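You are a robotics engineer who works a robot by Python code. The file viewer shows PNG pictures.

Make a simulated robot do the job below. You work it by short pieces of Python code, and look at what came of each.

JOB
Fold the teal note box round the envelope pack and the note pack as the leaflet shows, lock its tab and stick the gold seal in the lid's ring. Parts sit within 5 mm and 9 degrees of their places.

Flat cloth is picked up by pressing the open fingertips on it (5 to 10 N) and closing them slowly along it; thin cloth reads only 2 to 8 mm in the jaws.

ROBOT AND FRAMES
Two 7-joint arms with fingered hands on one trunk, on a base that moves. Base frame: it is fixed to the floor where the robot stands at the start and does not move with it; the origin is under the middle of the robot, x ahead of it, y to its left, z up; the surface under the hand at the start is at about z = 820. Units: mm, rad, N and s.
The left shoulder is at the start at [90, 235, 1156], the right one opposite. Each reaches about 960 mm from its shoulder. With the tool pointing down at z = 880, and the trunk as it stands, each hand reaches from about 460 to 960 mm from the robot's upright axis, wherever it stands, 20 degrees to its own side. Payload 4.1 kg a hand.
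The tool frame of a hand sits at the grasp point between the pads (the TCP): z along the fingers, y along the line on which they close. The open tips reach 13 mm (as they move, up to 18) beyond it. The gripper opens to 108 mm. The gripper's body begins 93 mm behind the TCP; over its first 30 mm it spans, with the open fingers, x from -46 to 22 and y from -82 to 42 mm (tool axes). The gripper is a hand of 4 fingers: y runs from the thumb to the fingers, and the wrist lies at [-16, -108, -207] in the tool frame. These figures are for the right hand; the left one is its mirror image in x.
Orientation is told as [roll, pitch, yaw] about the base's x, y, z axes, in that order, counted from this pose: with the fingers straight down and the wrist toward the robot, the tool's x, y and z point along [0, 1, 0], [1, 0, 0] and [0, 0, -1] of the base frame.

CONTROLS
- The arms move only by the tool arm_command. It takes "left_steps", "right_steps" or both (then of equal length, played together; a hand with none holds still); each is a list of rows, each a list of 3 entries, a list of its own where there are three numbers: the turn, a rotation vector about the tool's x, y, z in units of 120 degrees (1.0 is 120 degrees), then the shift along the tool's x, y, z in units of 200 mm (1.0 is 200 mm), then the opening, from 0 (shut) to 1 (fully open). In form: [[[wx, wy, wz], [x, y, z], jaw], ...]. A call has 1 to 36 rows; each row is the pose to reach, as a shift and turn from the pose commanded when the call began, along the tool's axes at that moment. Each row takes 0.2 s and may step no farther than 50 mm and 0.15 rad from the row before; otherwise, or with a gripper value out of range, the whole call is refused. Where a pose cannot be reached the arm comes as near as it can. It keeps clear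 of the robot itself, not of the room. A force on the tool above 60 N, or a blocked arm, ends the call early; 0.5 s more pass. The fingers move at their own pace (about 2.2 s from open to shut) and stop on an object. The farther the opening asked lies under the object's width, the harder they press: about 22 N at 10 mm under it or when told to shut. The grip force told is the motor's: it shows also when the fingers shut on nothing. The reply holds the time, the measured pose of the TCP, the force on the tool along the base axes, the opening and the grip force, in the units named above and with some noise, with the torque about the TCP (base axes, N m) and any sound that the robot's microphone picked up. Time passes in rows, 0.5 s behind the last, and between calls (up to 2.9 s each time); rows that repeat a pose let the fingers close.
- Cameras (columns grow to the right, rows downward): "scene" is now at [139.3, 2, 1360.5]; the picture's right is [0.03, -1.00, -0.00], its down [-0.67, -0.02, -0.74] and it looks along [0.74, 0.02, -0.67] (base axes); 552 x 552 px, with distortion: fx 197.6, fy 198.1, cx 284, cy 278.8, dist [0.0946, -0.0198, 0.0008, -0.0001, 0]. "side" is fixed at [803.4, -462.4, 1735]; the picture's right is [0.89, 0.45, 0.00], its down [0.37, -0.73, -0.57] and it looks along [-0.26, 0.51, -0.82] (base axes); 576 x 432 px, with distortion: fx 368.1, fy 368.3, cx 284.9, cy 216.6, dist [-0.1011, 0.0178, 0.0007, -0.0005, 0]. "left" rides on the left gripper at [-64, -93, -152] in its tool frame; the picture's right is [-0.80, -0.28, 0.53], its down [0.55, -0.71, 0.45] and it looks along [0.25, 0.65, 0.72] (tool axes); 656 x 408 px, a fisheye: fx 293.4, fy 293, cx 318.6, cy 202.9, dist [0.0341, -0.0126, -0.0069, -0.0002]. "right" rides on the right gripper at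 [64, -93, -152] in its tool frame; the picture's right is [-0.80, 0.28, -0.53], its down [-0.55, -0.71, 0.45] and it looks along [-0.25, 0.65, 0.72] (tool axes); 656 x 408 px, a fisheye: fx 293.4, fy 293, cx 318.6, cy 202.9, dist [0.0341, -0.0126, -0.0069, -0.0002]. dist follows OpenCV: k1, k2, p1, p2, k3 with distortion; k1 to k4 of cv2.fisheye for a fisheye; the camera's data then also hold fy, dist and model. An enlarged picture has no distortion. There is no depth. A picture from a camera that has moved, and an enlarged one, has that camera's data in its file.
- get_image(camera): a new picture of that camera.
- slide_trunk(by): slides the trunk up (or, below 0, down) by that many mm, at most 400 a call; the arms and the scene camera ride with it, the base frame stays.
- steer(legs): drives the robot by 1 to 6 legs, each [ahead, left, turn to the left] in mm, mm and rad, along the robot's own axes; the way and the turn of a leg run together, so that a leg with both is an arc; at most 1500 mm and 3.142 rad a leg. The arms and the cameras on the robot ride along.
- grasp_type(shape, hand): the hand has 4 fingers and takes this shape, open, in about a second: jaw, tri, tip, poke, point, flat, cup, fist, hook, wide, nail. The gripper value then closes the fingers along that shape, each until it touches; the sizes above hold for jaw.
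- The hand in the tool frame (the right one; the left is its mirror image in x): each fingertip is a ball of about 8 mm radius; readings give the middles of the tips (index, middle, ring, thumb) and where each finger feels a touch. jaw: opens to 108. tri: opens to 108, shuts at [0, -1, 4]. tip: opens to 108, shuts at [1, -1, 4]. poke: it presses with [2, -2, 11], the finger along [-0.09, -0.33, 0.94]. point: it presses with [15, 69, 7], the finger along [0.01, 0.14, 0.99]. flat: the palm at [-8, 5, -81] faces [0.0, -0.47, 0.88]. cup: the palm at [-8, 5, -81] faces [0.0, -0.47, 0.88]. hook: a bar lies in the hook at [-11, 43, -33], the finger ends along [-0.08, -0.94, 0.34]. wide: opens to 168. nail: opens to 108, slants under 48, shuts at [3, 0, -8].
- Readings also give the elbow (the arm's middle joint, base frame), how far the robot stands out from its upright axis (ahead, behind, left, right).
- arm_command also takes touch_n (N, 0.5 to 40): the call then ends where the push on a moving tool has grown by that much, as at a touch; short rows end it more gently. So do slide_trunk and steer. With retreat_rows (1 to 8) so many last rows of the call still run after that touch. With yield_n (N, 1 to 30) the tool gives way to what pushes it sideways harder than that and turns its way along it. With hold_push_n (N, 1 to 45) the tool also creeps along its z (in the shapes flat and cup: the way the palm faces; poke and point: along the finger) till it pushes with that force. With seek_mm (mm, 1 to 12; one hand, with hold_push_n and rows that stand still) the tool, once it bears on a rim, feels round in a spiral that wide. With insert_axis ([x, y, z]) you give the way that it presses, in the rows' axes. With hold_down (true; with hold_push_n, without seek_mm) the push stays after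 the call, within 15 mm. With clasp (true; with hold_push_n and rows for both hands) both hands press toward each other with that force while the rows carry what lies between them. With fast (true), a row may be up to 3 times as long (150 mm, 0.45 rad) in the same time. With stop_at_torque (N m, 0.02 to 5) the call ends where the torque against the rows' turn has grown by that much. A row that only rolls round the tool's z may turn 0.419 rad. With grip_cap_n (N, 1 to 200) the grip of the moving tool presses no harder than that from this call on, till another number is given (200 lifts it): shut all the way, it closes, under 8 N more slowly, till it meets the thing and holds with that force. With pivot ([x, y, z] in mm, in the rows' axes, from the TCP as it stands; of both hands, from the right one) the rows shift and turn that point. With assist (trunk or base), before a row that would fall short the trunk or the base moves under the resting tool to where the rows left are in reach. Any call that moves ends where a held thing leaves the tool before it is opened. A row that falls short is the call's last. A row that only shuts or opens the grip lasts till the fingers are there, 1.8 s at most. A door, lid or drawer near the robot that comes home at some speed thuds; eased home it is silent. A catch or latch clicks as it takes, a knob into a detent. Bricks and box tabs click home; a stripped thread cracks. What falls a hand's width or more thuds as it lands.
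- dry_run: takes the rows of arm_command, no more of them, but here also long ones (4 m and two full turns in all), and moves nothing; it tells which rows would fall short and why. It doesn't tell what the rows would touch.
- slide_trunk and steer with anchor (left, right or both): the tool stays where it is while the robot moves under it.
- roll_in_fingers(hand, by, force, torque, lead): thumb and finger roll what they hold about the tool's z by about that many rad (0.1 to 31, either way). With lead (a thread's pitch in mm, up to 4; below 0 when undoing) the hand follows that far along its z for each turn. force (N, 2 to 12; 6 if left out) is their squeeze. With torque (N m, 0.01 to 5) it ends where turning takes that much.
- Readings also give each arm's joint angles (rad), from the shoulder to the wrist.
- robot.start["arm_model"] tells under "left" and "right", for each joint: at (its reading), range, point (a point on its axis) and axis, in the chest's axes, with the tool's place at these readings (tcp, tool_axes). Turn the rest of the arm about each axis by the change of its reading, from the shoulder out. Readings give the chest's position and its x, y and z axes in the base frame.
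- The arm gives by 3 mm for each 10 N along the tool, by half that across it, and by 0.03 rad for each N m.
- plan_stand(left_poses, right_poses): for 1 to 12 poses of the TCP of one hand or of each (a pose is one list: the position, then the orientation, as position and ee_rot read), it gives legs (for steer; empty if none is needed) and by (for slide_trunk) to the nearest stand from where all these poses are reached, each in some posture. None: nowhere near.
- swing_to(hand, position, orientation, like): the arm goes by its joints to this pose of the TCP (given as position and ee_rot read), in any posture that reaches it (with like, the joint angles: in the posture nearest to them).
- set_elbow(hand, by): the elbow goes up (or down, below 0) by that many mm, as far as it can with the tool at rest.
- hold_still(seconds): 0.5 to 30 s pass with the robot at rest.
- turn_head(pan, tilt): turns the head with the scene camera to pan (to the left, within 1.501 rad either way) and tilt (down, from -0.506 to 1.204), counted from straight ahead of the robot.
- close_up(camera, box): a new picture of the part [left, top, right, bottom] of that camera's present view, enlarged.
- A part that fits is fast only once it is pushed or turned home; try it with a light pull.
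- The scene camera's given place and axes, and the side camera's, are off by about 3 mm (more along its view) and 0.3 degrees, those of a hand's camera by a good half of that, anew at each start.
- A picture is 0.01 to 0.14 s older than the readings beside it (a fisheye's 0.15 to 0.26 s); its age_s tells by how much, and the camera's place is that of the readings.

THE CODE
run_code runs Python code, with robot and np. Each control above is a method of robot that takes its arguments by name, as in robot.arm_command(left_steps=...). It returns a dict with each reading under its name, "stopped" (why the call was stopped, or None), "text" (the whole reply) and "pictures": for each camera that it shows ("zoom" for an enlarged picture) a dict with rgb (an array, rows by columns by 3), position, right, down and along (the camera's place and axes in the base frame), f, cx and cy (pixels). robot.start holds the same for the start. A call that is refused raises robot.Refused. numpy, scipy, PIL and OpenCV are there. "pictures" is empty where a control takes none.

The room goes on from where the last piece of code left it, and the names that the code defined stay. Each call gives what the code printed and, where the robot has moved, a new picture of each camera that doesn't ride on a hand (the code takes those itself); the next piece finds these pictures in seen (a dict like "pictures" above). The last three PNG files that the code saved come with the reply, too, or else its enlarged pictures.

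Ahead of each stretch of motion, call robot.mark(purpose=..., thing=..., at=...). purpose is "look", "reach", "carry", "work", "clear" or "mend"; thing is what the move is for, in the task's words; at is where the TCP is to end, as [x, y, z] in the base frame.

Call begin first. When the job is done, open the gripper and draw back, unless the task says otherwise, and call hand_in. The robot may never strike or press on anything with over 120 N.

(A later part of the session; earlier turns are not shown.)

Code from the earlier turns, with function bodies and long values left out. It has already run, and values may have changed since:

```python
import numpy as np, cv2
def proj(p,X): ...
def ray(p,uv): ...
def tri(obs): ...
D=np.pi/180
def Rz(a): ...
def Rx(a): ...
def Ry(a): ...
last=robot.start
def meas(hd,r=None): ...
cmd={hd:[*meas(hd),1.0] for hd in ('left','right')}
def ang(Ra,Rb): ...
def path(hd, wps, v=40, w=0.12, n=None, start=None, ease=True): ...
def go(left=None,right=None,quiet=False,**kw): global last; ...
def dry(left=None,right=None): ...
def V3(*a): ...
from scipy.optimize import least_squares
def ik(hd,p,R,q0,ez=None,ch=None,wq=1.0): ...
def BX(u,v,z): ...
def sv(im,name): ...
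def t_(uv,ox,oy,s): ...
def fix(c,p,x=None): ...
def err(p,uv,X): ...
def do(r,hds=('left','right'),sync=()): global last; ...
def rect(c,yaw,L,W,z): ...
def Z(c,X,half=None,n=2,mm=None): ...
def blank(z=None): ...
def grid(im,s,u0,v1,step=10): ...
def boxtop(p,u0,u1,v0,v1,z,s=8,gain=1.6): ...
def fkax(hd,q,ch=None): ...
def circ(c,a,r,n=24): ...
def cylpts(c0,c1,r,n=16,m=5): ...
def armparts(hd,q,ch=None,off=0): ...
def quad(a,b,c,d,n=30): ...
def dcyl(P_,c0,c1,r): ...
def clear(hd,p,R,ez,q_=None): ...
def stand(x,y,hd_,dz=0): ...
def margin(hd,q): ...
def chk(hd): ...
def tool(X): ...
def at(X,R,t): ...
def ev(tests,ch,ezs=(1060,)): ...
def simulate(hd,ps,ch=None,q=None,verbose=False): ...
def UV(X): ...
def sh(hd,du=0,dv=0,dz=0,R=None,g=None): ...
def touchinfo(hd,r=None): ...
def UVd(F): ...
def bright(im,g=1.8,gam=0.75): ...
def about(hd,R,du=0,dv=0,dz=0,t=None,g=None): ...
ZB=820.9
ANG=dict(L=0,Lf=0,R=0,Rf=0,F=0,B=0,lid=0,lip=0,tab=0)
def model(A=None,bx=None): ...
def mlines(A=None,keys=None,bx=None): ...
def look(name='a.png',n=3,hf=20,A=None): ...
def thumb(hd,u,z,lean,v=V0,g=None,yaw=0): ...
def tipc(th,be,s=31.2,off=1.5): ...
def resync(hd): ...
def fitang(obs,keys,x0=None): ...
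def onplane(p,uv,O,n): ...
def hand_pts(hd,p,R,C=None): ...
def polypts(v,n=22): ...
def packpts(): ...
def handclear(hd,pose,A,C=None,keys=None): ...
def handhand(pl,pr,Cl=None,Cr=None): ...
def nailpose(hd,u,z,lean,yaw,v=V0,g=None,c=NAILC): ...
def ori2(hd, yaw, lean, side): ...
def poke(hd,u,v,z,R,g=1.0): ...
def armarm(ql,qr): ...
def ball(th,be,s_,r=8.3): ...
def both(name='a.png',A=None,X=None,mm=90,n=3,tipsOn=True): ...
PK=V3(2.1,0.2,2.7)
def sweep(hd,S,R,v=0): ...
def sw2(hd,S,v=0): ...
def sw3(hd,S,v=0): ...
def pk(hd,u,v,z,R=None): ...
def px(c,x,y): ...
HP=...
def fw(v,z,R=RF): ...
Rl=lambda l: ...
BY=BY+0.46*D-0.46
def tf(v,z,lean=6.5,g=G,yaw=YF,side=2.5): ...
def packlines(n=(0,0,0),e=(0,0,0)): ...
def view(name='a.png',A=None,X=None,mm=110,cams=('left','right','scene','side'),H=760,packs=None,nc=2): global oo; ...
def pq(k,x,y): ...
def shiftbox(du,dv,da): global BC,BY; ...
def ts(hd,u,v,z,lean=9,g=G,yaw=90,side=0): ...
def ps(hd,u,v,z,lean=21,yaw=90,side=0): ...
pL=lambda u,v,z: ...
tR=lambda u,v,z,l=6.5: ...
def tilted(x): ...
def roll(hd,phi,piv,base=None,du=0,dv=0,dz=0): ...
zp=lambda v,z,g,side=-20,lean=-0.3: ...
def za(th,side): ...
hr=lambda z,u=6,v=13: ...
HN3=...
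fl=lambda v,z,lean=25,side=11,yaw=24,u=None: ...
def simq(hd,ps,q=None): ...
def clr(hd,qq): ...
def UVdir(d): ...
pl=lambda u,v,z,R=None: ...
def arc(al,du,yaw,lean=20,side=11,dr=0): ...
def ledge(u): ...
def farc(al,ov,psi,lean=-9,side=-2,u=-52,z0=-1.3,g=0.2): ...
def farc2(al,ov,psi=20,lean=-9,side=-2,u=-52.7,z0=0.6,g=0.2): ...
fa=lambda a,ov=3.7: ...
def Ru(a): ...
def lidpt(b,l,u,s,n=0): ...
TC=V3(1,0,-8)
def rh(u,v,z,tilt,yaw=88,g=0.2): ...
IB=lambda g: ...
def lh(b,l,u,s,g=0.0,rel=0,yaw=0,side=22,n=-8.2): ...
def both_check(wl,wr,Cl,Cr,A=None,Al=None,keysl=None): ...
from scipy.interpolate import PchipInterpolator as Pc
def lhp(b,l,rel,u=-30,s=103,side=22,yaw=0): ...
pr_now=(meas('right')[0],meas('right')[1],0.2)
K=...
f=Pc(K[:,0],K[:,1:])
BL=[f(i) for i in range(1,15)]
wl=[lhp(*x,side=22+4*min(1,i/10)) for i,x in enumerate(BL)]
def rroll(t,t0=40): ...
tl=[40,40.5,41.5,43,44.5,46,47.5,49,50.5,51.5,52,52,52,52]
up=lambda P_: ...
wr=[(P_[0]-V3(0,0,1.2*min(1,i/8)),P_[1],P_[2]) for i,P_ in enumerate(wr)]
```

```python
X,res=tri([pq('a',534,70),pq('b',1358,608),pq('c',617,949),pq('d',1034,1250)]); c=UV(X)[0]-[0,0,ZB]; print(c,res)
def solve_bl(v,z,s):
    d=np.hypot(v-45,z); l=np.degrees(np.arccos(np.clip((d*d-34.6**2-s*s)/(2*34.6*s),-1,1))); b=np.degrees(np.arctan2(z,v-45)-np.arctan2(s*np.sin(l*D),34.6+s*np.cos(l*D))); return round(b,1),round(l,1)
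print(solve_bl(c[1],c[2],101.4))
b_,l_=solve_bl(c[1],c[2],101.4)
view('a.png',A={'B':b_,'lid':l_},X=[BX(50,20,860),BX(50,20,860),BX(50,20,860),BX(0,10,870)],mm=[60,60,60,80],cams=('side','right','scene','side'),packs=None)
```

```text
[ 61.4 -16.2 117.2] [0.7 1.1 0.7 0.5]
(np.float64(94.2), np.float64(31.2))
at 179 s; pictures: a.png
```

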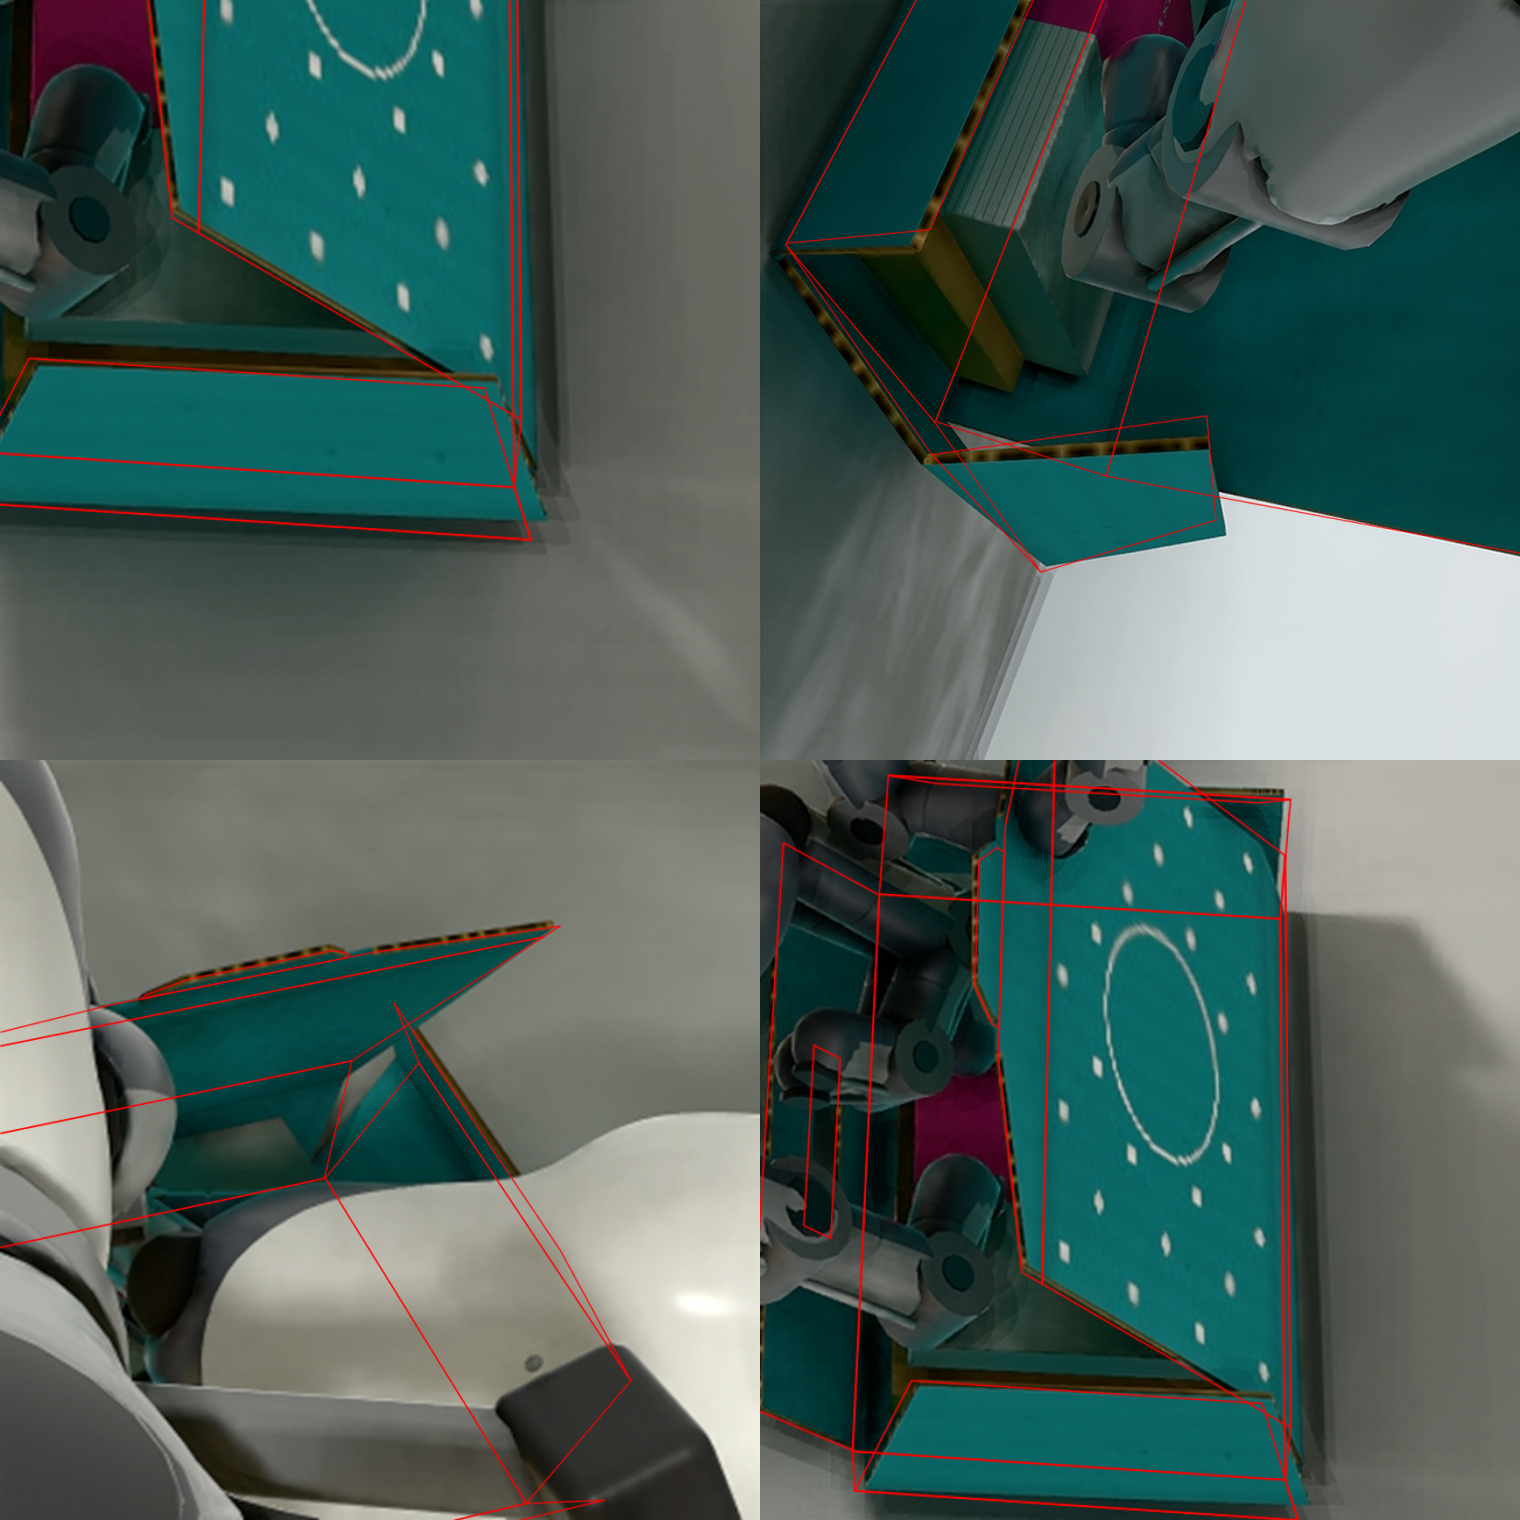

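```python
for nm,obs in (('flap back tip (64,34.6,56)',[pq('a',497,378),pq('b',1208,441)]),('wall top back (78.4,44.5,28)',[pq('a',546,518),pq('b',1226,535)]),('flap front tip (64,-34.6,56)',[pq('d',909,1386),pq('b',926,461)]),('wall top front',[pq('d',866,1491),pq('b',926,461)]),('wall top back2',[pq('a',546,518),pq('b',1045,566)]),('flap tip back2',[pq('a',497,378),pq('b',1226,535)]),('flap front2',[pq('d',909,1386),pq('b',1208,441)])):
    X,res=tri(obs); print(nm,UV(X)[0]-[0,0,ZB],res)
```

```text
flap back tip (64,34.6,56) [56.7 36.7 50.2] [4. 4.]
wall top back (78.4,44.5,28) [73.5 43.1 55.3] [9.2 9.2]
flap front tip (64,-34.6,56) [ 67.8 -34.1  27.7] [10.6 10.6]
wall top front [ 78.5 -42.1  27.1] [0.3 0.3]
wall top back2 [76.2 46.9 28.3] [1. 1.]
flap tip back2 [64.5 36.5 58.2] [1. 1.]
flap front2 [ 66.3 -34.9  56.9] [0.5 0.5]
at 179 s; pictures: none, as the robot has not moved
```

```python
shiftbox(-0.5,1.2,1.4)
K=np.array([[0,94,38.3,-11],[1,90,39,-10],[3,76,43,-7],[5,60,47.5,-3],[7,50,50,-0.5],[8,48.5,50.5,0]])
f=Pc(K[:,0],K[:,1:]); BL=[f(i) for i in range(1,9)]
wl=[lhp(*x,side=26-2*i/7) for i,x in enumerate(BL)]
B0,L0=48.5,50.5
def tabpt(u,n,y,b=None,l=None): return lidpt(B0 if b is None else b,L0 if l is None else l,u,94.3+17.4+y,n)
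def wp(u,n,y,yaw=70,lean=37,side=0,g=1.0):
    R=Ru(B0+L0-90)@ori2('right',yaw,lean,side); return (at(tabpt(u,n,y),R,PK),R,g)
pl_end=wl[-1]
ql1=np.array(last['left_joint angles'])
for P_ in wl: ql1,e,J=ik('left',P_[0],P_[1],ql1)
HN0={k:((np.array(c)+({'idx':[0,-10.5,0],'iDIP':[0,-10,0],'iPIP':[0,-6,-2],'tIP':[0,10,0],'t2':[0,7,0],'tMCP':[0,4,0]}.get(k,[0,0,0]))).tolist(),r_) for k,(c,r_) in HN3.items()}; HN0['th']=([0,-8,-8.7],7.5)
for yaw,lean in ((50,37),(60,37),(70,37),(80,37),(90,37),(70,45)):
    o=[]
    qq=np.array(last['right_joint angles'])
    for P_ in path('right',[wp(-10,-12,7,yaw,lean)]): qq,e,J=ik('right',P_[0],P_[1],qq)
    for n,y in ((-12,7),(0,10),(13,5),(4,-3)):
        P_=wp(-10,n,y,yaw,lean); qq,e,J=ik('right',P_[0],P_[1],qq)
        o.append((round(handhand(pl_end,P_,HN0,HP)),armarm(ql1,qq)[0],clr('right',qq)[2],round(float(margin('right',qq)),2),handclear('right',P_,{'B':B0,'lid':L0},{k:v for k,v in HP.items() if k not in ('idx','i1')},keys=('lid','lip')).split('|')[0]))
    print(yaw,lean,o)
```

```text
[ 725.49 -136.76  820.86] 24.48
50 37 [(10, 74, 137, 0.66, 'tIP 11.1 '), (13, 71, 148, 0.61, 'iDIP 17.3 '), (11, 67, 159, 0.58, 'iDIP 17.3 '), (8, 77, 150, 0.62, 'iDIP 5.7 ')]
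60 37 [(10, 80, 114, 0.68, 'tIP 8.7 '), (13, 80, 125, 0.68, 'iDIP 17.3 '), (11, 75, 136, 0.68, 'iDIP 17.2 '), (8, 84, 127, 0.68, 'iDIP 5.7 ')]
70 37 [(10, 84, 79, 0.55, 'tIP 7.6 '), (13, 87, 90, 0.55, 'tIP 14.1 '), (11, 83, 101, 0.55, 'iDIP 17.1 '), (8, 88, 92, 0.55, 'iDIP 5.6 ')]
80 37 [(10, 88, 45, 0.48, 'tIP 8.7 '), (13, 89, 56, 0.48, 'tIP 11.7 '), (11, 91, 67, 0.47, 'tIP 15.0 '), (8, 90, 58, 0.48, 'tIP 3.1 ')]
90 37 [(10, 90, 13, 0.45, 'tIP 11.6 '), (13, 90, 24, 0.44, 'tIP 10.9 '), (11, 90, 35, 0.43, 'tIP 10.5 '), (8, 90, 26, 0.44, 'tIP -0.9 ')]
70 45 [(10, 92, 76, 0.45, 'tIP 2.6 '), (13, 94, 87, 0.45, 'tIP 10.2 '), (11, 94, 98, 0.44, 'iDIP 17.2 '), (8, 97, 89, 0.45, 'iDIP 5.5 ')]
at 179 s; pictures: none, as the robot has not moved
```

```python
pR,RR=meas('right'); pL,RL_=meas('left'); Xc=pR+RR@V3(-38.8,33.1,-70.1); print('in left tool',(RL_.T@(Xc-pL)).round(1))
def dens(C,links):
    C=dict(C)
    for a,b,ra in links:
        if a in C and b in C:
            for t in (0.25,0.5,0.75): C[a+b+str(t)]=((np.array(C[a][0],float)*(1-t)+np.array(C[b][0],float)*t).tolist(),ra)
    return C
ex={'rMCP':([-34,26,-88],14),'mMCP':([-13,32,-88],14)}
LK=[('rPIP','rMCP',11),('mPIP','mMCP',11),('iPIP','iMCP',10.5),('iDIP','iPIP',8.5),('idx','iDIP',7.5),('mDIP','mPIP',8.5),('rDIP','rPIP',8.5),('tIP','tMCP',10.5),('th','tIP',7.5)]
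HN3d=dens({**HN3,**ex,'th':([0,-18.5,-8.7],7.5),'tIP':([0,-41,-14],11)},LK); HN0d=dens({**HN0,**ex,'tIP':([0,-32,-13],11)},LK); HPd=dens({**HP,**ex},LK)
print(handhand((pL,RL_),(pR,RR),HN0d,HN3d))
A_=hand_pts('left',pL,RL_,HN0d); print(sorted((round(np.linalg.norm(c-Xc)-r_,1),k) for k,(c,r_) in A_.items())[:3])
```

```text
in left tool [ -4.1 -30.8 -12.3]
-10.217980575064066
[(np.float64(-6.6), 'tIP'), (np.float64(-1.2), 'thtIP0.75'), (np.float64(3.3), 'tIPtMCP0.25')]
at 179 s; pictures: none, as the robot has not moved
```

```python
YT,LT=65,37
stage=wp(8,-24,26,YT,LT,g=0.2)
Rm=ori2('right',80,15,-32)
wr=[cmd['right']]*5+path('right',[rh(3,-27,40,51),(at(BX(16,-52,ZB+78),ori2('right',86,4,-45),TC),ori2('right',86,4,-45),0.2),(at(BX(48,-25,ZB+150),Rm,TC),Rm,0.2),(at(BX(34,40,ZB+176),ori2('right',70,31,-14),TC),ori2('right',70,31,-14),0.2),stage],v=32,w=0.12)
print(len(wr))
both_check(wl,wr,HN0d,HN3d,A=lambda i:{'B':BL[min(i,7)][0],'lid':BL[min(i,7)][1]})
print(handhand(wl[-1],stage,HN0d,HPd),handclear('right',stage,{'B':B0,'lid':L0},HPd))
dry(left=wl+[wl[-1]]*(len(wr)-len(wl)),right=wr)
```

```text
17
0 hh -10 (57, 'palm', 'palm') L (120, 106, 284) 0.24 R (278, 48, 256) 0.37 err 0.0 R:tIPtMCP0.5 10.3 | pack idxiDIP0.25 -7.1 | low 19.5
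1 hh 0 (65, 'palm', 'palm') L (121, 122, 270) 0.28 R (278, 48, 256) 0.37 err 0.0 R:tIPtMCP0.5 10.3 | pack idxiDIP0.25 -7.1 | low 19.5
2 hh 12 (76, 'palm', 'palm') L (122, 138, 253) 0.34 R (278, 48, 256) 0.37 err 0.0 R:tIPtMCP0.5 10.3 | pack idxiDIP0.25 -7.1 | low 19.5
3 hh 25 (86, 'palm', 'palm') L (122, 153, 233) 0.39 R (278, 48, 256) 0.37 err 0.0 R:tIPtMCP0.5 10.3 | pack idxiDIP0.25 -7.1 | low 19.5
4 hh 36 (97, 'palm', 'palm') L (123, 166, 215) 0.45 R (278, 48, 256) 0.37 err 0.0 R:tIPtMCP0.5 10.3 | pack idxiDIP0.25 -7.1 | low 19.5
5 hh 41 (101, 'palm', 'palm') L (124, 171, 200) 0.49 R (280, 56, 256) 0.36 err 0.0 R:tIPtMCP0.5 8.3 | pack idx -1.3 | low 26.3
6 hh 41 (98, 'flange', 'palm') L (124, 172, 191) 0.52 R (287, 78, 258) 0.32 err 0.0 R:tIP 7.1 | pack idx 16.6 | low 44.3
7 hh 48 (85, 'cam', 'palm') L (124, 172, 187) 0.52 R (307, 110, 264) 0.27 err 0.0 R:tIP 21.2 | pack idx 43.5 | low 68.8
8 hh 46 (62, 'cam', 'palm') L (124, 172, 187) 0.52 R (324, 146, 245) 0.3 err 0.0 R:tIP 43.4 | pack th 72.4 | low 97.2
9 hh 38 (55, 'cam', 'palm') L (124, 172, 187) 0.52 R (342, 182, 208) 0.41 err 0.0 R:tIP 70.7 | pack th 101.4 | low 125.6
10 hh 39 (64, 'cam', 'palm') L (124, 172, 187) 0.52 R (354, 201, 175) 0.54 err 0.0 R:idx 64.9 | pack th 117.7 | low 139.7
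11 hh 45 (71, 'cam', 'palm') L (124, 172, 187) 0.52 R (354, 210, 146) 0.65 err 0.0 R:idx 51.3 | pack tIP 124.3 | low 146.9
12 hh 44 (78, 'cam', 'palm') L (124, 172, 187) 0.52 R (347, 216, 119) 0.68 err 0.0 R:idx 39.0 | pack tIP 126.7 | low 151.2
13 hh 42 (89, 'cam', 'palm') L (124, 172, 187) 0.52 R (339, 217, 97) 0.62 err 0.0 R:tIP 31.4 | pack tIP 125.0 | low 151.3
14 hh 36 (97, 'cam', 'palm') L (124, 172, 187) 0.52 R (330, 206, 87) 0.57 err 0.0 R:tIP 19.2 | pack tIP 119.8 | low 147.0
15 hh 27 (102, 'palm', 'palm') L (124, 172, 187) 0.52 R (323, 195, 82) 0.54 err 0.0 R:tIP 12.5 | pack tIP 116.8 | low 143.5
16 hh 25 (99, 'palm', 'palm') L (124, 172, 187) 0.52 R (320, 191, 81) 0.53 err 0.0 R:tIP 10.8 | pack tIP 115.8 | low 142.1
30.78652187636339 idx 22.2 | pack idx 135.9 | low 159.7
every row is in reach
left fingertips at the last pose, as now bent (base frame): [[770.0, -86.0, 949.0], [739.0, -63.0, 993.0], [728.0, -46.0, 993.0], [759.0, -90.0, 950.0]]
right fingertips at the last pose, as now bent (base frame): [[791.0, -110.0, 1006.0], [798.0, -157.0, 1029.0], [815.0, -166.0, 1036.0], [795.0, -137.0, 985.0]]
at 179 s; pictures: scene, side
```

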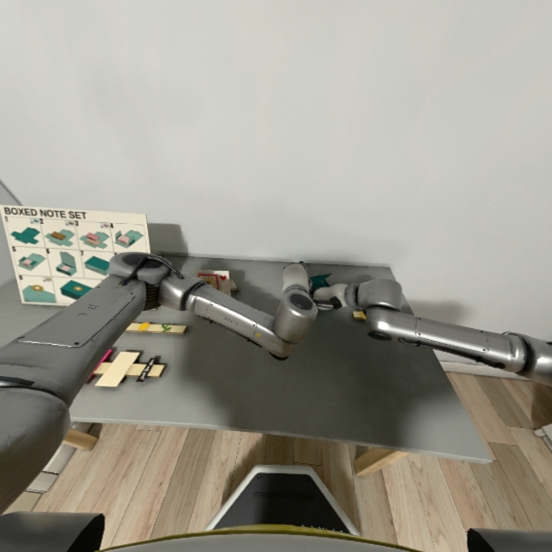

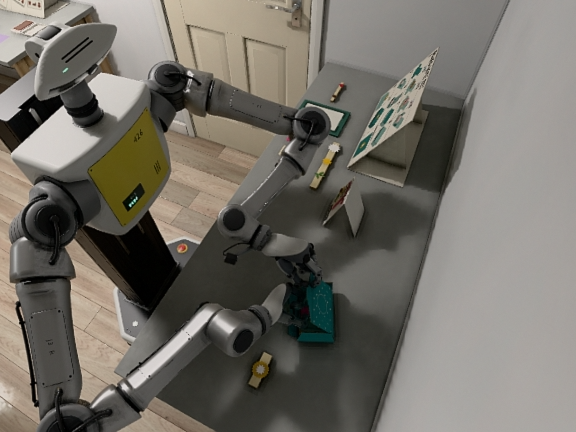

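```python
stage=wp(8,-24,31,YT,LT,g=0.2)
wr=[cmd['right']]*6+path('right',[rh(3,-27,40,51),(at(BX(14,-52,ZB+78),ori2('right',86,4,-45),TC),ori2('right',86,4,-45),0.2),(at(BX(46,-25,ZB+150),Rm,TC),Rm,0.2),(at(BX(34,40,ZB+180),ori2('right',70,31,-14),TC),ori2('right',70,31,-14),0.2),stage],v=32,w=0.12)
robot.mark(purpose='reach',thing='tab of the note box',at=[float(x) for x in wr[-1][0]])
r=go(left=wl,right=wr)
r=do(robot.grasp_type(shape='poke',hand='right'),('right',)); cmd['right'][2]=1.0; touchinfo('left')
ANG.update(B=B0,lid=L0)
view('a.png',X=[tabpt(-10,0,0),tabpt(-10,0,0),BX(0,30,880),BX(0,20,870)],mm=[40,45,110,100],packs=())
```

```text
t 181.2 stopped: stopped in row 10 (right hand): the held thing left the tool; the commanded pose is now the measured one
left p [765.2, -88.4, 943.1] rpy [-24.1  -9.3  24.4] F [0.6, -0.1, -0.7] open 0.0 grip 21.7 elb [514.6, 279.7, 1091.5]
   tips [[-2.8, 7.0, -8.5], [9.8, -1.5, -63.5], [27.2, -4.7, -70.8], [-2.9, -5.0, -9.4]] err [0. 0. 0.] 0.0 q [1.302, 0.621, -1.367, 2.0, 0.456, -1.489, 2.164]
right p [706.2, -153.9, 866.8] rpy [-49.1  -1.2 113. ] F [0.3, 0.0, 0.2] open 22.3 grip 0.0 elb [450.8, -609.7, 1045.9]
   tips [[1.7, 19.4, -7.9], [-10.7, -3.9, -50.9], [-26.7, -7.3, -59.7], [-0.1, -18.6, -8.6]] err [0. 0. 0.] 0.0 q [0.846, 1.093, -1.161, 2.201, 0.857, -0.442, -0.702]
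  > left_touch: [[-2.3, 3.3, -6.8], -, -, [-0.5, 0.6, -5.5]]
  > left joints allow a turn about the tool's z of: [6.283, -1.222]
  > right joints allow a turn about the tool's z of: [1.571, -1.396]
  > stopped in row 10 (right hand): the held thing left the tool; the commanded pose is now the measured one
t 182.8 stopped: None
right p [705.7, -153.0, 867.7] rpy [-49.2  -1.3 113. ] F [0.0, -0.5, 0.4] open 0.1 grip 0.1 elb [450.0, -616.3, 1045.7]
   tips [[2.0, 6.0, 4.6], [-10.3, -3.6, -48.7], [-27.4, -7.7, -53.2], [6.9, -0.9, -42.4]] err [-0.5  0.9  0.9] 0.08 q [0.843, 1.091, -1.159, 2.201, 0.853, -0.442, -0.702]
  > left_touch: [[-1.4, 3.8, -5.8], -, -, [-0.4, 0.6, -5.8]]
left tips uv [[-28.0, 60.1, 951.7], [-28.2, 47.9, 951.3]] touch [[-1.4, 3.8, -5.8], None, None, [-0.4, 0.6, -5.8]] F(u,v,z) [-0.87  0.51 -0.9 ]
Traceback (most recent call last):
  File "code87", line 13, in view
    z=Z(c,Xi,n=3,mm=m*(1.32 if c=='side' else 1)); z['rgb']=bright(z['rgb'],1.3,0.85); oo['abcdefgh'[i]]=z
  File "code18", line 4, in Z
    def Z(c,X,half=None,n=2,mm=None): return fix(c,zat(c,X,half,n,mm))
                                                   ~~~^^^^^^^^^^^^^^^
  File "code14", line 21, in zat
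    f=full(c); uv=proj(f,X); H,W=f['rgb'].shape[:2]
                  ~~~~^^^^^
  File "code4", line 8, in proj
    c=(X-p['position'])@Rm(p).T
                        ~~^^^
TypeError: 'numpy.ndarray' object is not callable
at 183 s; pictures: scene, side
```

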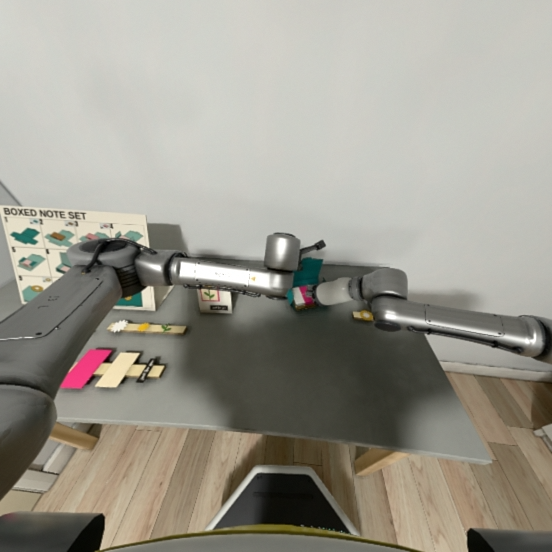

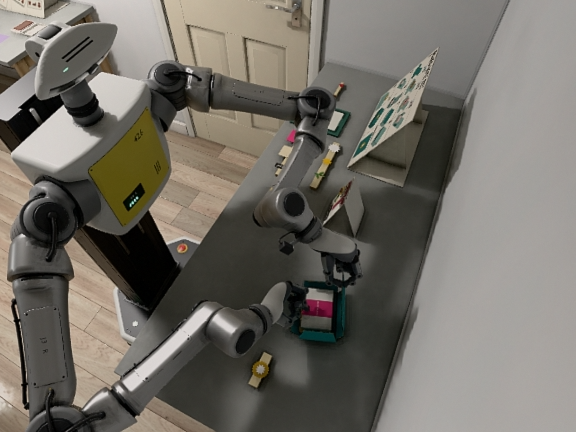

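```python
RMID=Rm
def Rm(p): return np.array([p['right'],p['down'],p['along']],float)
print(UV(meas('right')[0]+meas('right')[1]@PK)-[0,0,ZB])
view('a.png',X=[tabpt(-10,0,-20),BX(0,10,870),BX(0,30,880),BX(0,20,870)],mm=[70,100,110,100],packs=())
```

```text
[[  6.3 -24.1  43.5]]
at 183 s; pictures: a.png
```

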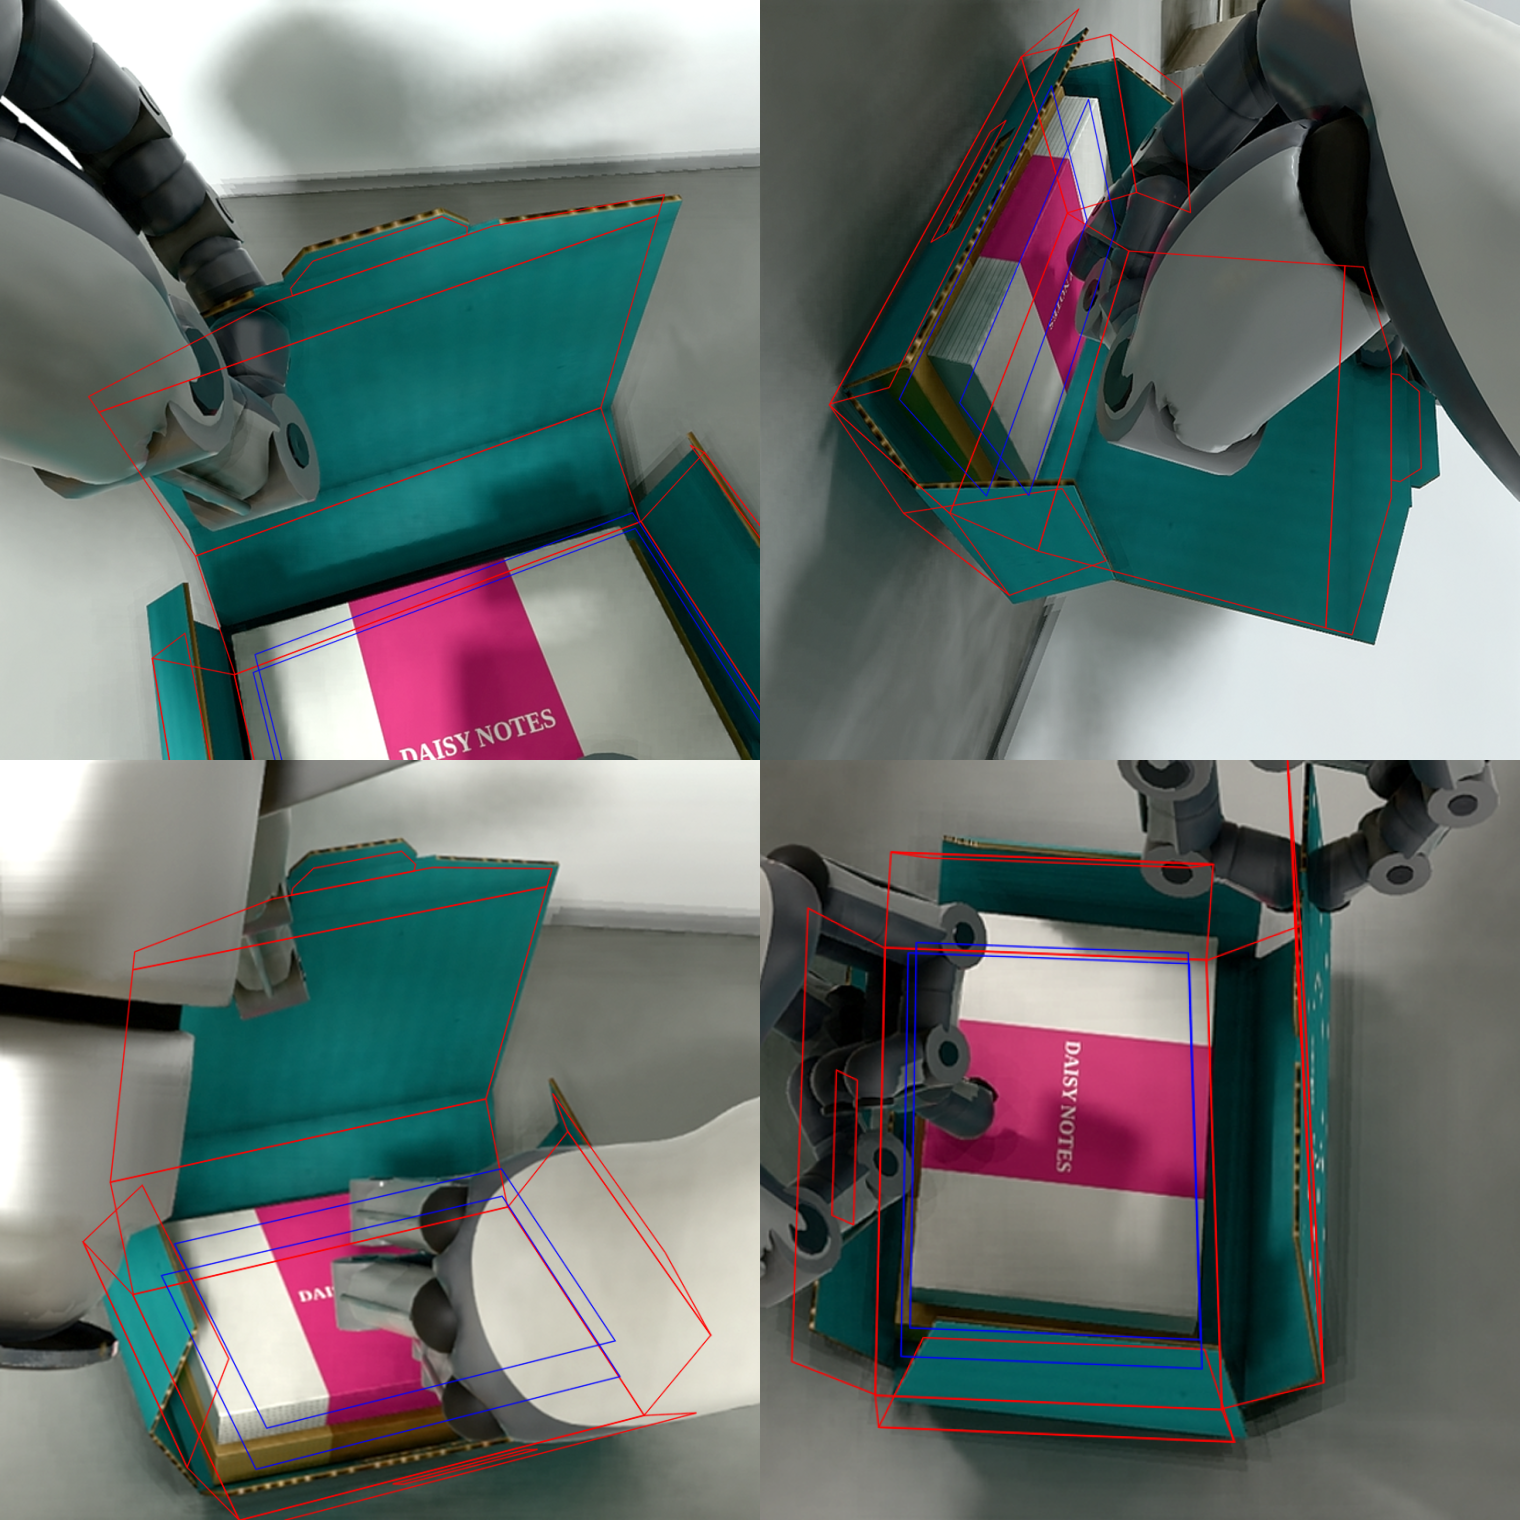

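```python
def fitbox(obs,free=('du','dv','yaw'),A0=None,verbose=True):
    # obs: list of ((panel,index),(z,uv))
    A0={**ANG,**(A0 or {})}; base=dict(du=0,dv=0,dz=0,yaw=0,pitch=0,roll=0)
    x0=[base[k] if k in base else A0[k] for k in free]
    def mk(x):
        P={**base,**A0,**dict(zip(free,x))}
        Rb=Rz(BY+P['yaw'])@Ry(-P['pitch'])@Rx(P['roll']); o=BX(P['du'],P['dv'],ZB+P['dz'])
        bx=lambda u,v,z: o+Rb@V3(v,-u,z-ZB)
        return model({k:P[k] for k in A0},bx),P,bx
    def res(x):
        M,P,_=mk(x); out=[]
        for (k,i),(z,uv) in obs:
            d=ray(z,uv)[0]; e=M[k][i]-z['position']; out+=list(e-d*(d@e))
        return out
    s=least_squares(res,x0,loss='soft_l1',f_scale=1.0); M,P,bx=mk(s.x)
    if verbose: print({k:round(float(P[k]),1) for k in free},np.linalg.norm(np.reshape(res(s.x),(-1,3)),axis=1).round(1))
    return P,bx
obs=[(('lip',4),pq('a',681,198)),(('tab',2),pq('a',303,247)),(('tab',3),pq('a',443,211)),(('Lf',2),pq('a',185,584)),(('Lf',3),pq('a',147,607)),(('Rf',2),pq('a',692,433)),
(('lip',4),pq('b',1375,644)),(('tab',3),pq('b',1439,477)),(('Rf',0),pq('b',917,487)),(('Rf',1),pq('b',1075,484)),(('Rf',2),pq('b',1114,579)),(('Rf',3),pq('b',1012,603)),(('F',2),pq('b',908,368)),(('F',1),pq('b',1087,29)),(('base',1),pq('b',843,392)),
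(('lip',4),pq('c',557,863)),(('Rf',2),pq('c',552,1079)),(('Lf',1),pq('c',197,1335)),(('Lf',0),pq('c',150,1432)),(('base',0),pq('c',208,1493)),
(('Rf',1),pq('d',936,1325)),(('Rf',0),pq('d',893,1403)),(('Rf',3),pq('d',1244,1437)),(('Rf',2),pq('d',1220,1349)),(('F',2),pq('d',810,1331)),(('Lf',1),pq('d',944,838))]
P,bx_=fitbox(obs,('du','dv','dz','yaw','pitch','roll','B','lid','F','R','Rf','L','Lf'))
P,bx_=fitbox(obs,('du','dv','yaw','B','lid','F','R','Rf','L','Lf'))
```

```text
{'du': -1.8, 'dv': 8.4, 'dz': -0.1, 'yaw': -3.8, 'pitch': 0.9, 'roll': -0.3, 'B': 60.0, 'lid': 39.7, 'F': 50.2, 'R': 61.3, 'Rf': 50.3, 'L': 59.5, 'Lf': 60.3} [1.3 1.1 0.9 1.  0.1 1.5 1.4 2.3 0.6 0.6 1.6 1.4 0.7 0.  0.7 1.4 0.9 1.  1.8 0.5 0.  0.7 0.8 1.3 1.2 8.6]
{'du': -2.1, 'dv': 7.7, 'yaw': -3.6, 'B': 62.2, 'lid': 37.7, 'F': 49.2, 'R': 61.5, 'Rf': 49.9, 'L': 59.0, 'Lf': 61.4} [1.2 1.6 1.3 0.9 0.8 1.6 1.4 1.8 1.1 0.1 1.9 1.7 0.8 1.2 1.  1.7 0.6 1.4 1.4 0.3 0.4 0.7 0.8 1.4 1.2 8.5]
at 183 s; pictures: none, as the robot has not moved
```

```python
shiftbox(-2.0,8.0,-3.7); B0,L0=61,38.8; ANG.update(B=B0,lid=L0,F=49.5,R=61.4,Rf=50,L=59.3,Lf=61)
def lidco(X,b=None,l=None):
    b=B0 if b is None else b; l=L0 if l is None else l; u,v,z=UV(X)[0]; z-=ZB; a=(b+l)*D; d=np.array([v-45-34.6*np.cos(b*D),z-34.6*np.sin(b*D)])
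    return np.round([u,d@[-np.sin(a),np.cos(a)],d@[np.cos(a),np.sin(a)]-111.7],1)
pl_now=(meas('left')[0],meas('left')[1],0)
print('pinch (u,n,y)',lidco(pl_now[0]+pl_now[1]@V3(-1.7,-0.2,-7.6)))
pk=lambda u,v,z,R: poke('right',u,v,z,R)
wr=path('right',[pk(16,-52,82,ori2('right',86,5,-44)),pk(46,-30,146,ori2('right',80,16,-31)),pk(36,32,178,ori2('right',70,31,-14)),wp(8,-20,27,YT,LT),wp(-6,-16,9,YT,LT)],v=32,w=0.12)
both_check([pl_now],wr,HN0d,HPd,A={})
dry(right=wr)
```

```text
[ 731.94 -131.63  820.86] 20.78
pinch (u,n,y) [-29.5   1.4 -11.9]
0 hh 45 (97, 'flange', 'palm') L (125, 172, 186) 0.53 R (290, 85, 259) 0.31 err 0.0 R:iDIP 28.1 | pack idx 14.7 | low 42.4
1 hh 42 (83, 'cam', 'palm') L (125, 172, 186) 0.53 R (297, 106, 266) 0.27 err 0.0 R:idx 37.6 | pack idx 33.2 | low 59.7
2 hh 39 (58, 'cam', 'palm') L (125, 172, 186) 0.53 R (311, 140, 262) 0.25 err 0.0 R:idx 53.7 | pack idx 60.7 | low 86.7
3 hh 30 (46, 'cam', 'palm') L (125, 172, 186) 0.53 R (333, 175, 236) 0.31 err 0.0 R:idx 66.3 | pack idx 89.7 | low 117.1
4 hh 29 (54, 'cam', 'palm') L (125, 172, 186) 0.53 R (351, 202, 199) 0.44 err 0.0 R:idx 67.2 | pack idx 112.2 | low 139.9
5 hh 36 (64, 'cam', 'palm') L (125, 172, 186) 0.53 R (355, 215, 169) 0.55 err 0.0 R:idx 54.6 | pack idx 126.2 | low 153.9
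6 hh 45 (73, 'cam', 'palm') L (125, 172, 186) 0.53 R (354, 224, 140) 0.67 err 0.0 R:idx 43.0 | pack idx 137.6 | low 165.3
7 hh 59 (83, 'cam', 'palm') L (125, 172, 186) 0.53 R (349, 228, 116) 0.7 err 0.0 R:idx 33.7 | pack idx 143.8 | low 171.5
8 hh 57 (91, 'cam', 'palm') L (125, 172, 186) 0.53 R (339, 213, 104) 0.65 err 0.0 R:idx 24.0 | pack idx 143.3 | low 170.8
9 hh 36 (95, 'cam', 'palm') L (125, 172, 186) 0.53 R (323, 190, 99) 0.61 err 0.0 R:idx 19.9 | pack idx 138.8 | low 165.1
10 hh 20 (88, 'palm', 'palm') L (125, 172, 186) 0.53 R (309, 182, 103) 0.63 err 0.0 R:idx 12.0 | pack idx 126.4 | low 152.4
11 hh 14 (84, 'palm', 'palm') L (125, 172, 186) 0.53 R (303, 178, 105) 0.63 err 0.0 R:tIP 8.2 | pack idx 119.8 | low 145.9
every row is in reach
right fingertips at the last pose, as now bent (base frame): [[781.0, -100.0, 975.0], [784.0, -143.0, 1012.0], [800.0, -151.0, 1016.0], [769.0, -136.0, 1005.0]]
at 183 s; pictures: scene, side
```

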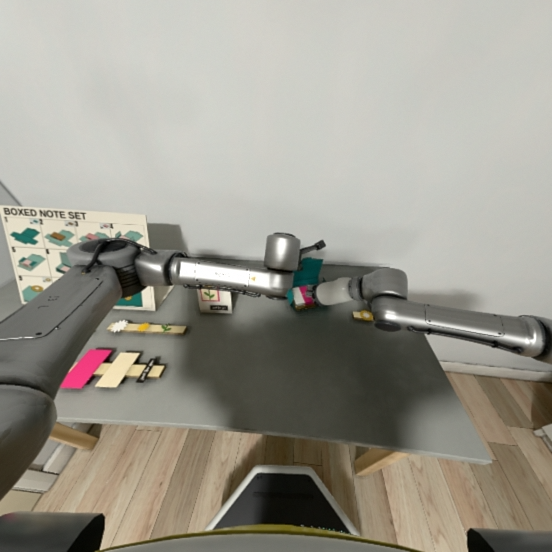

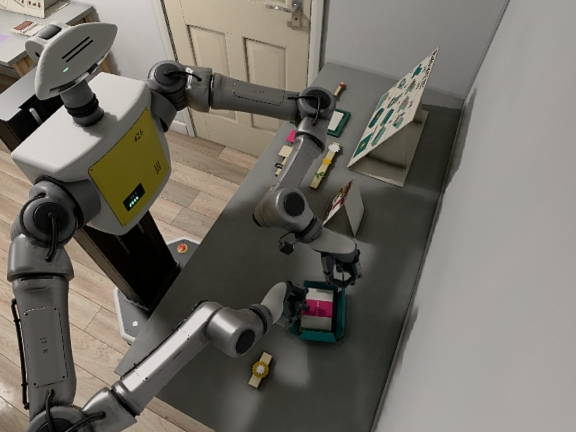

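```python
robot.mark(purpose='reach',thing='tab of the note box',at=[float(x) for x in wr[-1][0]])
r=go(right=wr)
def ball(hd='right'): p,R=meas(hd); return p+R@(PK*V3(1 if hd=='right' else -1,1,1))
print('ball',lidco(ball()))
view('a.png',X=[tabpt(-5,0,0),tabpt(-5,0,0),tabpt(0,0,0),tabpt(0,0,0)],mm=[35,40,45,45])
```

```text
t 186.2 stopped: None
right p [782.0, -106.5, 976.2] rpy [-12.  -40.2  93.3] F [0.9, 0.5, 0.5] open 0.1 grip 0.0 elb [508.2, -555.5, 1068.4]
   tips [[2.7, 0.1, 3.3], [-9.7, -4.5, -51.5], [-26.9, -8.2, -60.0], [5.8, -3.7, -44.4]] err [-2.7  1.4  1.2] 0.43 q [1.042, 0.937, -0.86, 1.669, 2.325, -0.634, -1.136]
  > left_touch: [[-2.0, 3.1, -5.9], -, -, [-0.8, 0.9, -5.5]]
  > right joints allow a turn about the tool's z of: [1.222, -2.618]
ball [ -8.2 -14.1  10.5]
at 186 s; pictures: scene, side, a.png
```

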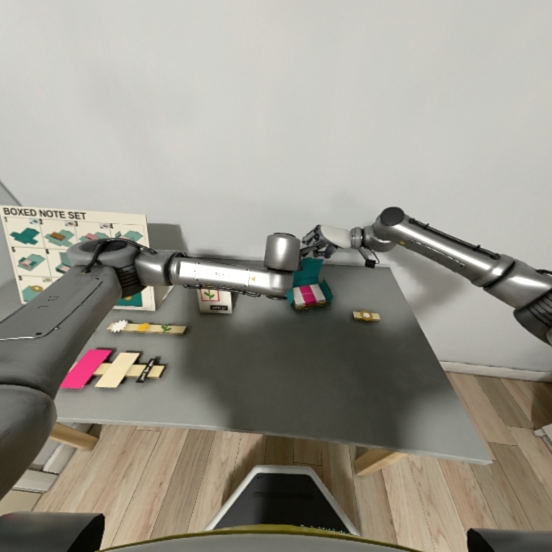

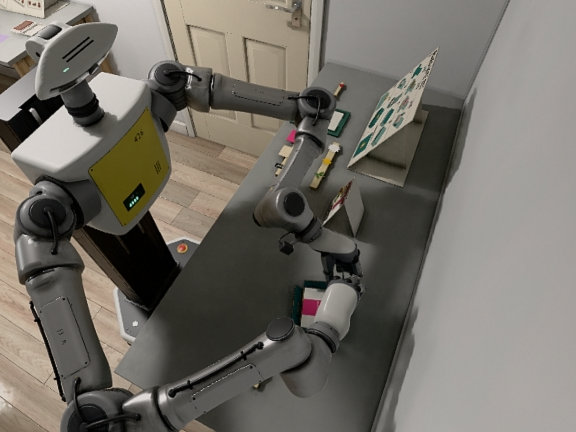

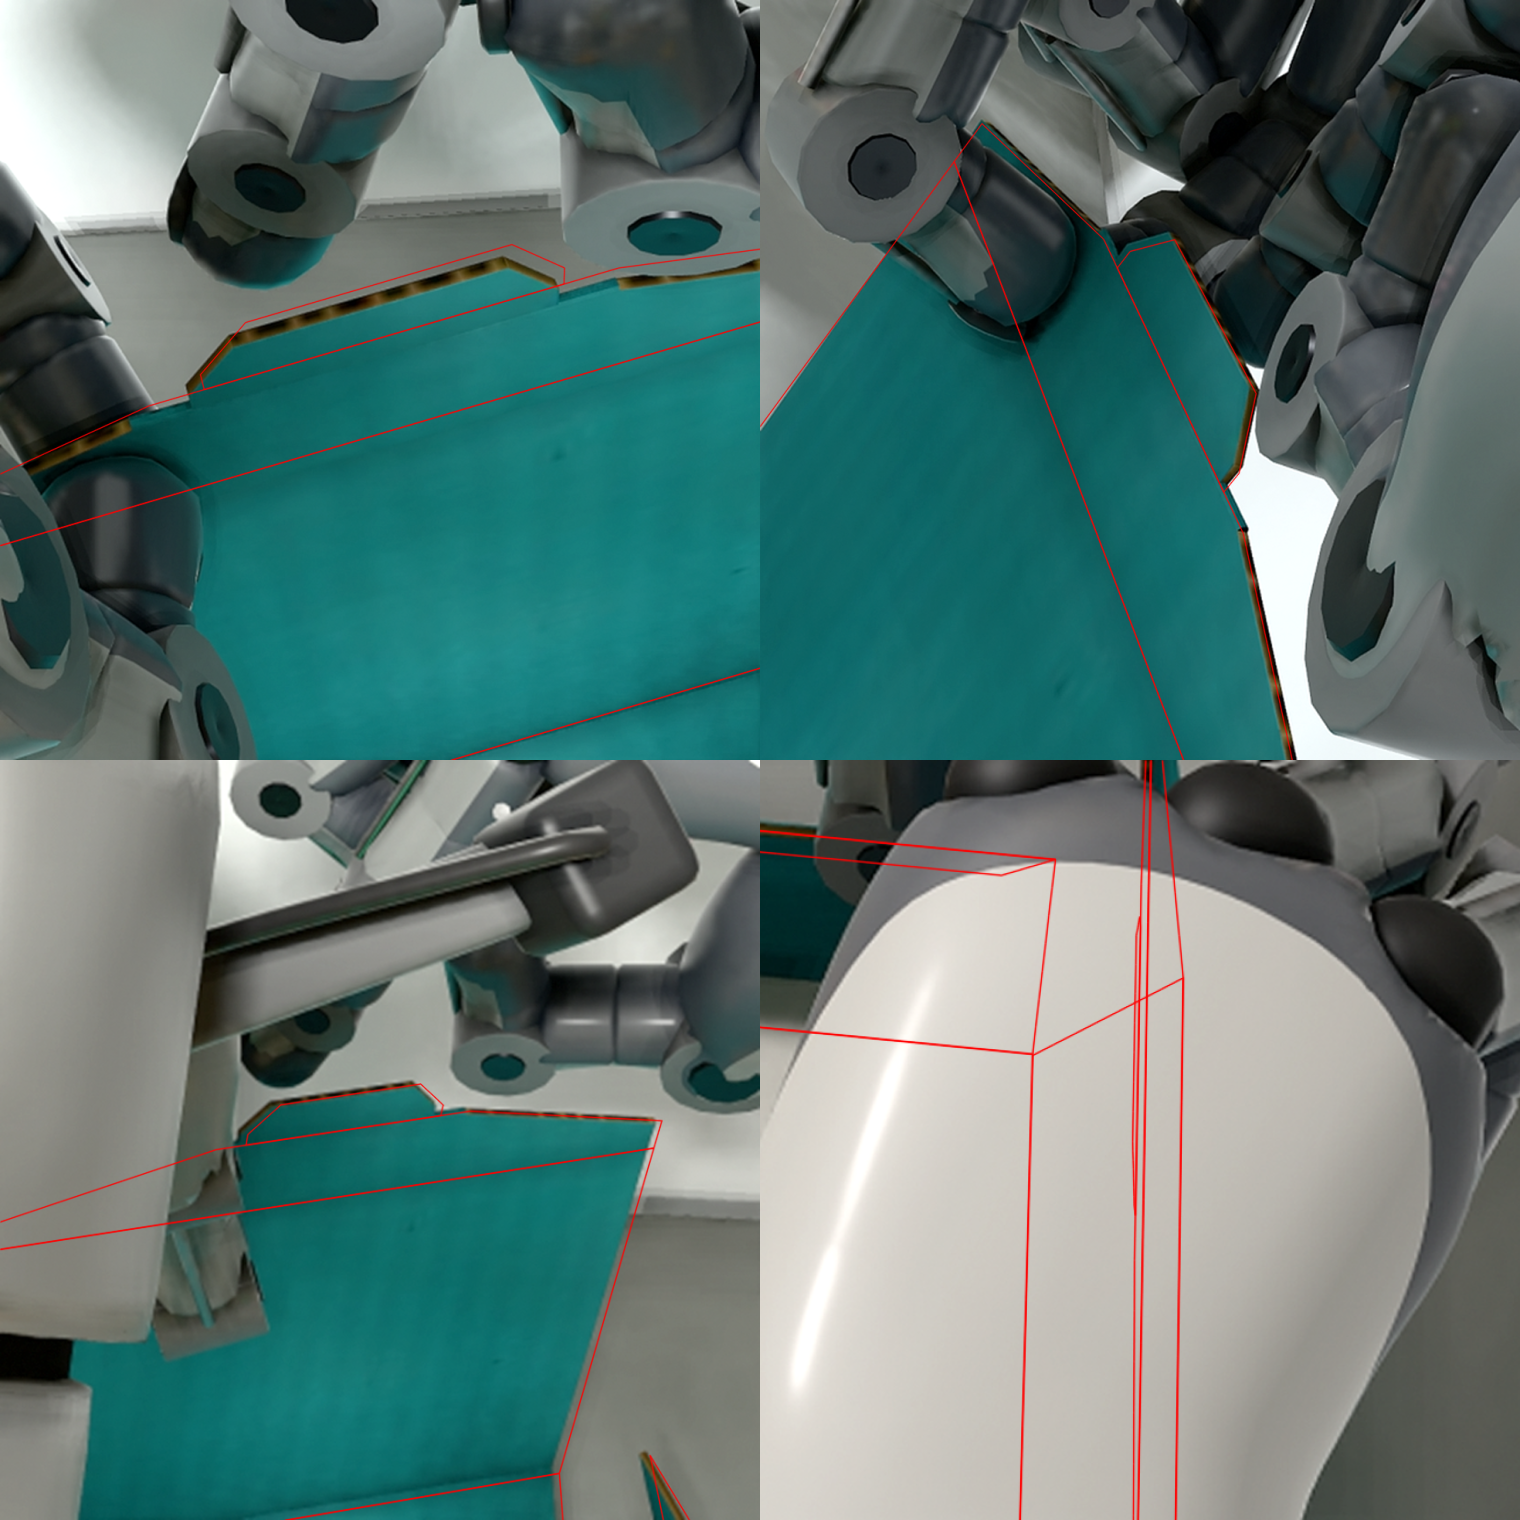

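```python
for nm,obs in (('tipL',[pq('a',233,336),pq('b',1171,235),pq('c',277,1103)]),('tipR',[pq('a',503,258),pq('b',1257,392),pq('c',413,1083)]),('baseR',[pq('a',558,290),pq('b',1227,487)])):
    X,res=tri(obs); print(nm,lidco(X),res)
for k,x,y in (('a',255,228),('b',1252,322),('c',280,1052)):
    z,uv=pq(k,x,y); print(k,(np.array(proj(z,ball()))-np.array(uv)).round(1), z['rgb'].shape)
W=[(-7,-12,7.5),(-7,-8,7),(-7,-4,7.5),(-7,0,8.7),(-7,4,9.3),(-7,8,8.8),(-7,11.5,7.3),(-7,13.5,5)]
wr=[wp(u,n,y,YT,33) for u,n,y in W]
both_check([pl_now],wr+[wp(-7,12,0,YT,33),wp(-7,5,-3,YT,33)],HN0d,HPd)
for P_ in wr: print(handclear('right',P_,{},{k:(v[0],12.5 if k=='tIP' else v[1]) for k,v in HPd.items() if k[0]=='t'},keys=('lip','tab')))
```

```text
tipL [-13.7   0.3   9. ] [0.8 0.3 0.6]
tipR [11.9 -0.3  8.3] [0.9 0.6 0.4]
baseR [17.5  0.   0.1] [0.5 0.5]
a [ -4.9 -38.1] (656, 656, 3)
b [ 27.6 -31.1] (656, 656, 3)
c [  1.3 -10.7] (552, 552, 3)
0 hh 13 (79, 'palm', 'palm') L (125, 172, 186) 0.53 R (299, 188, 111) 0.58 err 0.0 
1 hh 14 (80, 'palm', 'palm') L (125, 172, 186) 0.53 R (299, 187, 115) 0.58 err 0.0 
2 hh 15 (80, 'palm', 'palm') L (125, 172, 186) 0.53 R (300, 187, 119) 0.58 err 0.0 
3 hh 16 (77, 'cam', 'palm') L (125, 172, 186) 0.53 R (301, 188, 123) 0.58 err 0.0 
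4 hh 17 (74, 'cam', 'palm') L (125, 172, 186) 0.53 R (301, 188, 126) 0.58 err 0.0 
5 hh 17 (71, 'cam', 'palm') L (125, 172, 186) 0.53 R (302, 186, 130) 0.58 err 0.0 
6 hh 15 (70, 'cam', 'palm') L (125, 172, 186) 0.53 R (302, 184, 133) 0.58 err 0.0 
7 hh 14 (70, 'cam', 'palm') L (125, 172, 186) 0.53 R (301, 182, 134) 0.59 err 0.0 
8 hh 12 (74, 'cam', 'palm') L (125, 172, 186) 0.53 R (300, 177, 132) 0.59 err 0.0 
9 hh 11 (80, 'cam', 'palm') L (125, 172, 186) 0.53 R (298, 175, 125) 0.59 err 0.0 
tIP 5.3 | pack tIP 121.2 | low 148.9
tIP 6.1 | pack tIP 120.0 | low 147.7
tIP 8.3 | pack tIP 119.8 | low 147.5
tIP 11.3 | pack tIP 120.3 | low 148.0
tIP 14.4 | pack tIP 120.2 | low 147.9
tIP 17.1 | pack tIP 119.1 | low 146.8
tIP 19.4 | pack tIP 117.0 | low 144.7
tIP 20.3 | pack tIP 114.4 | low 142.1
at 186 s; pictures: none, as the robot has not moved
```

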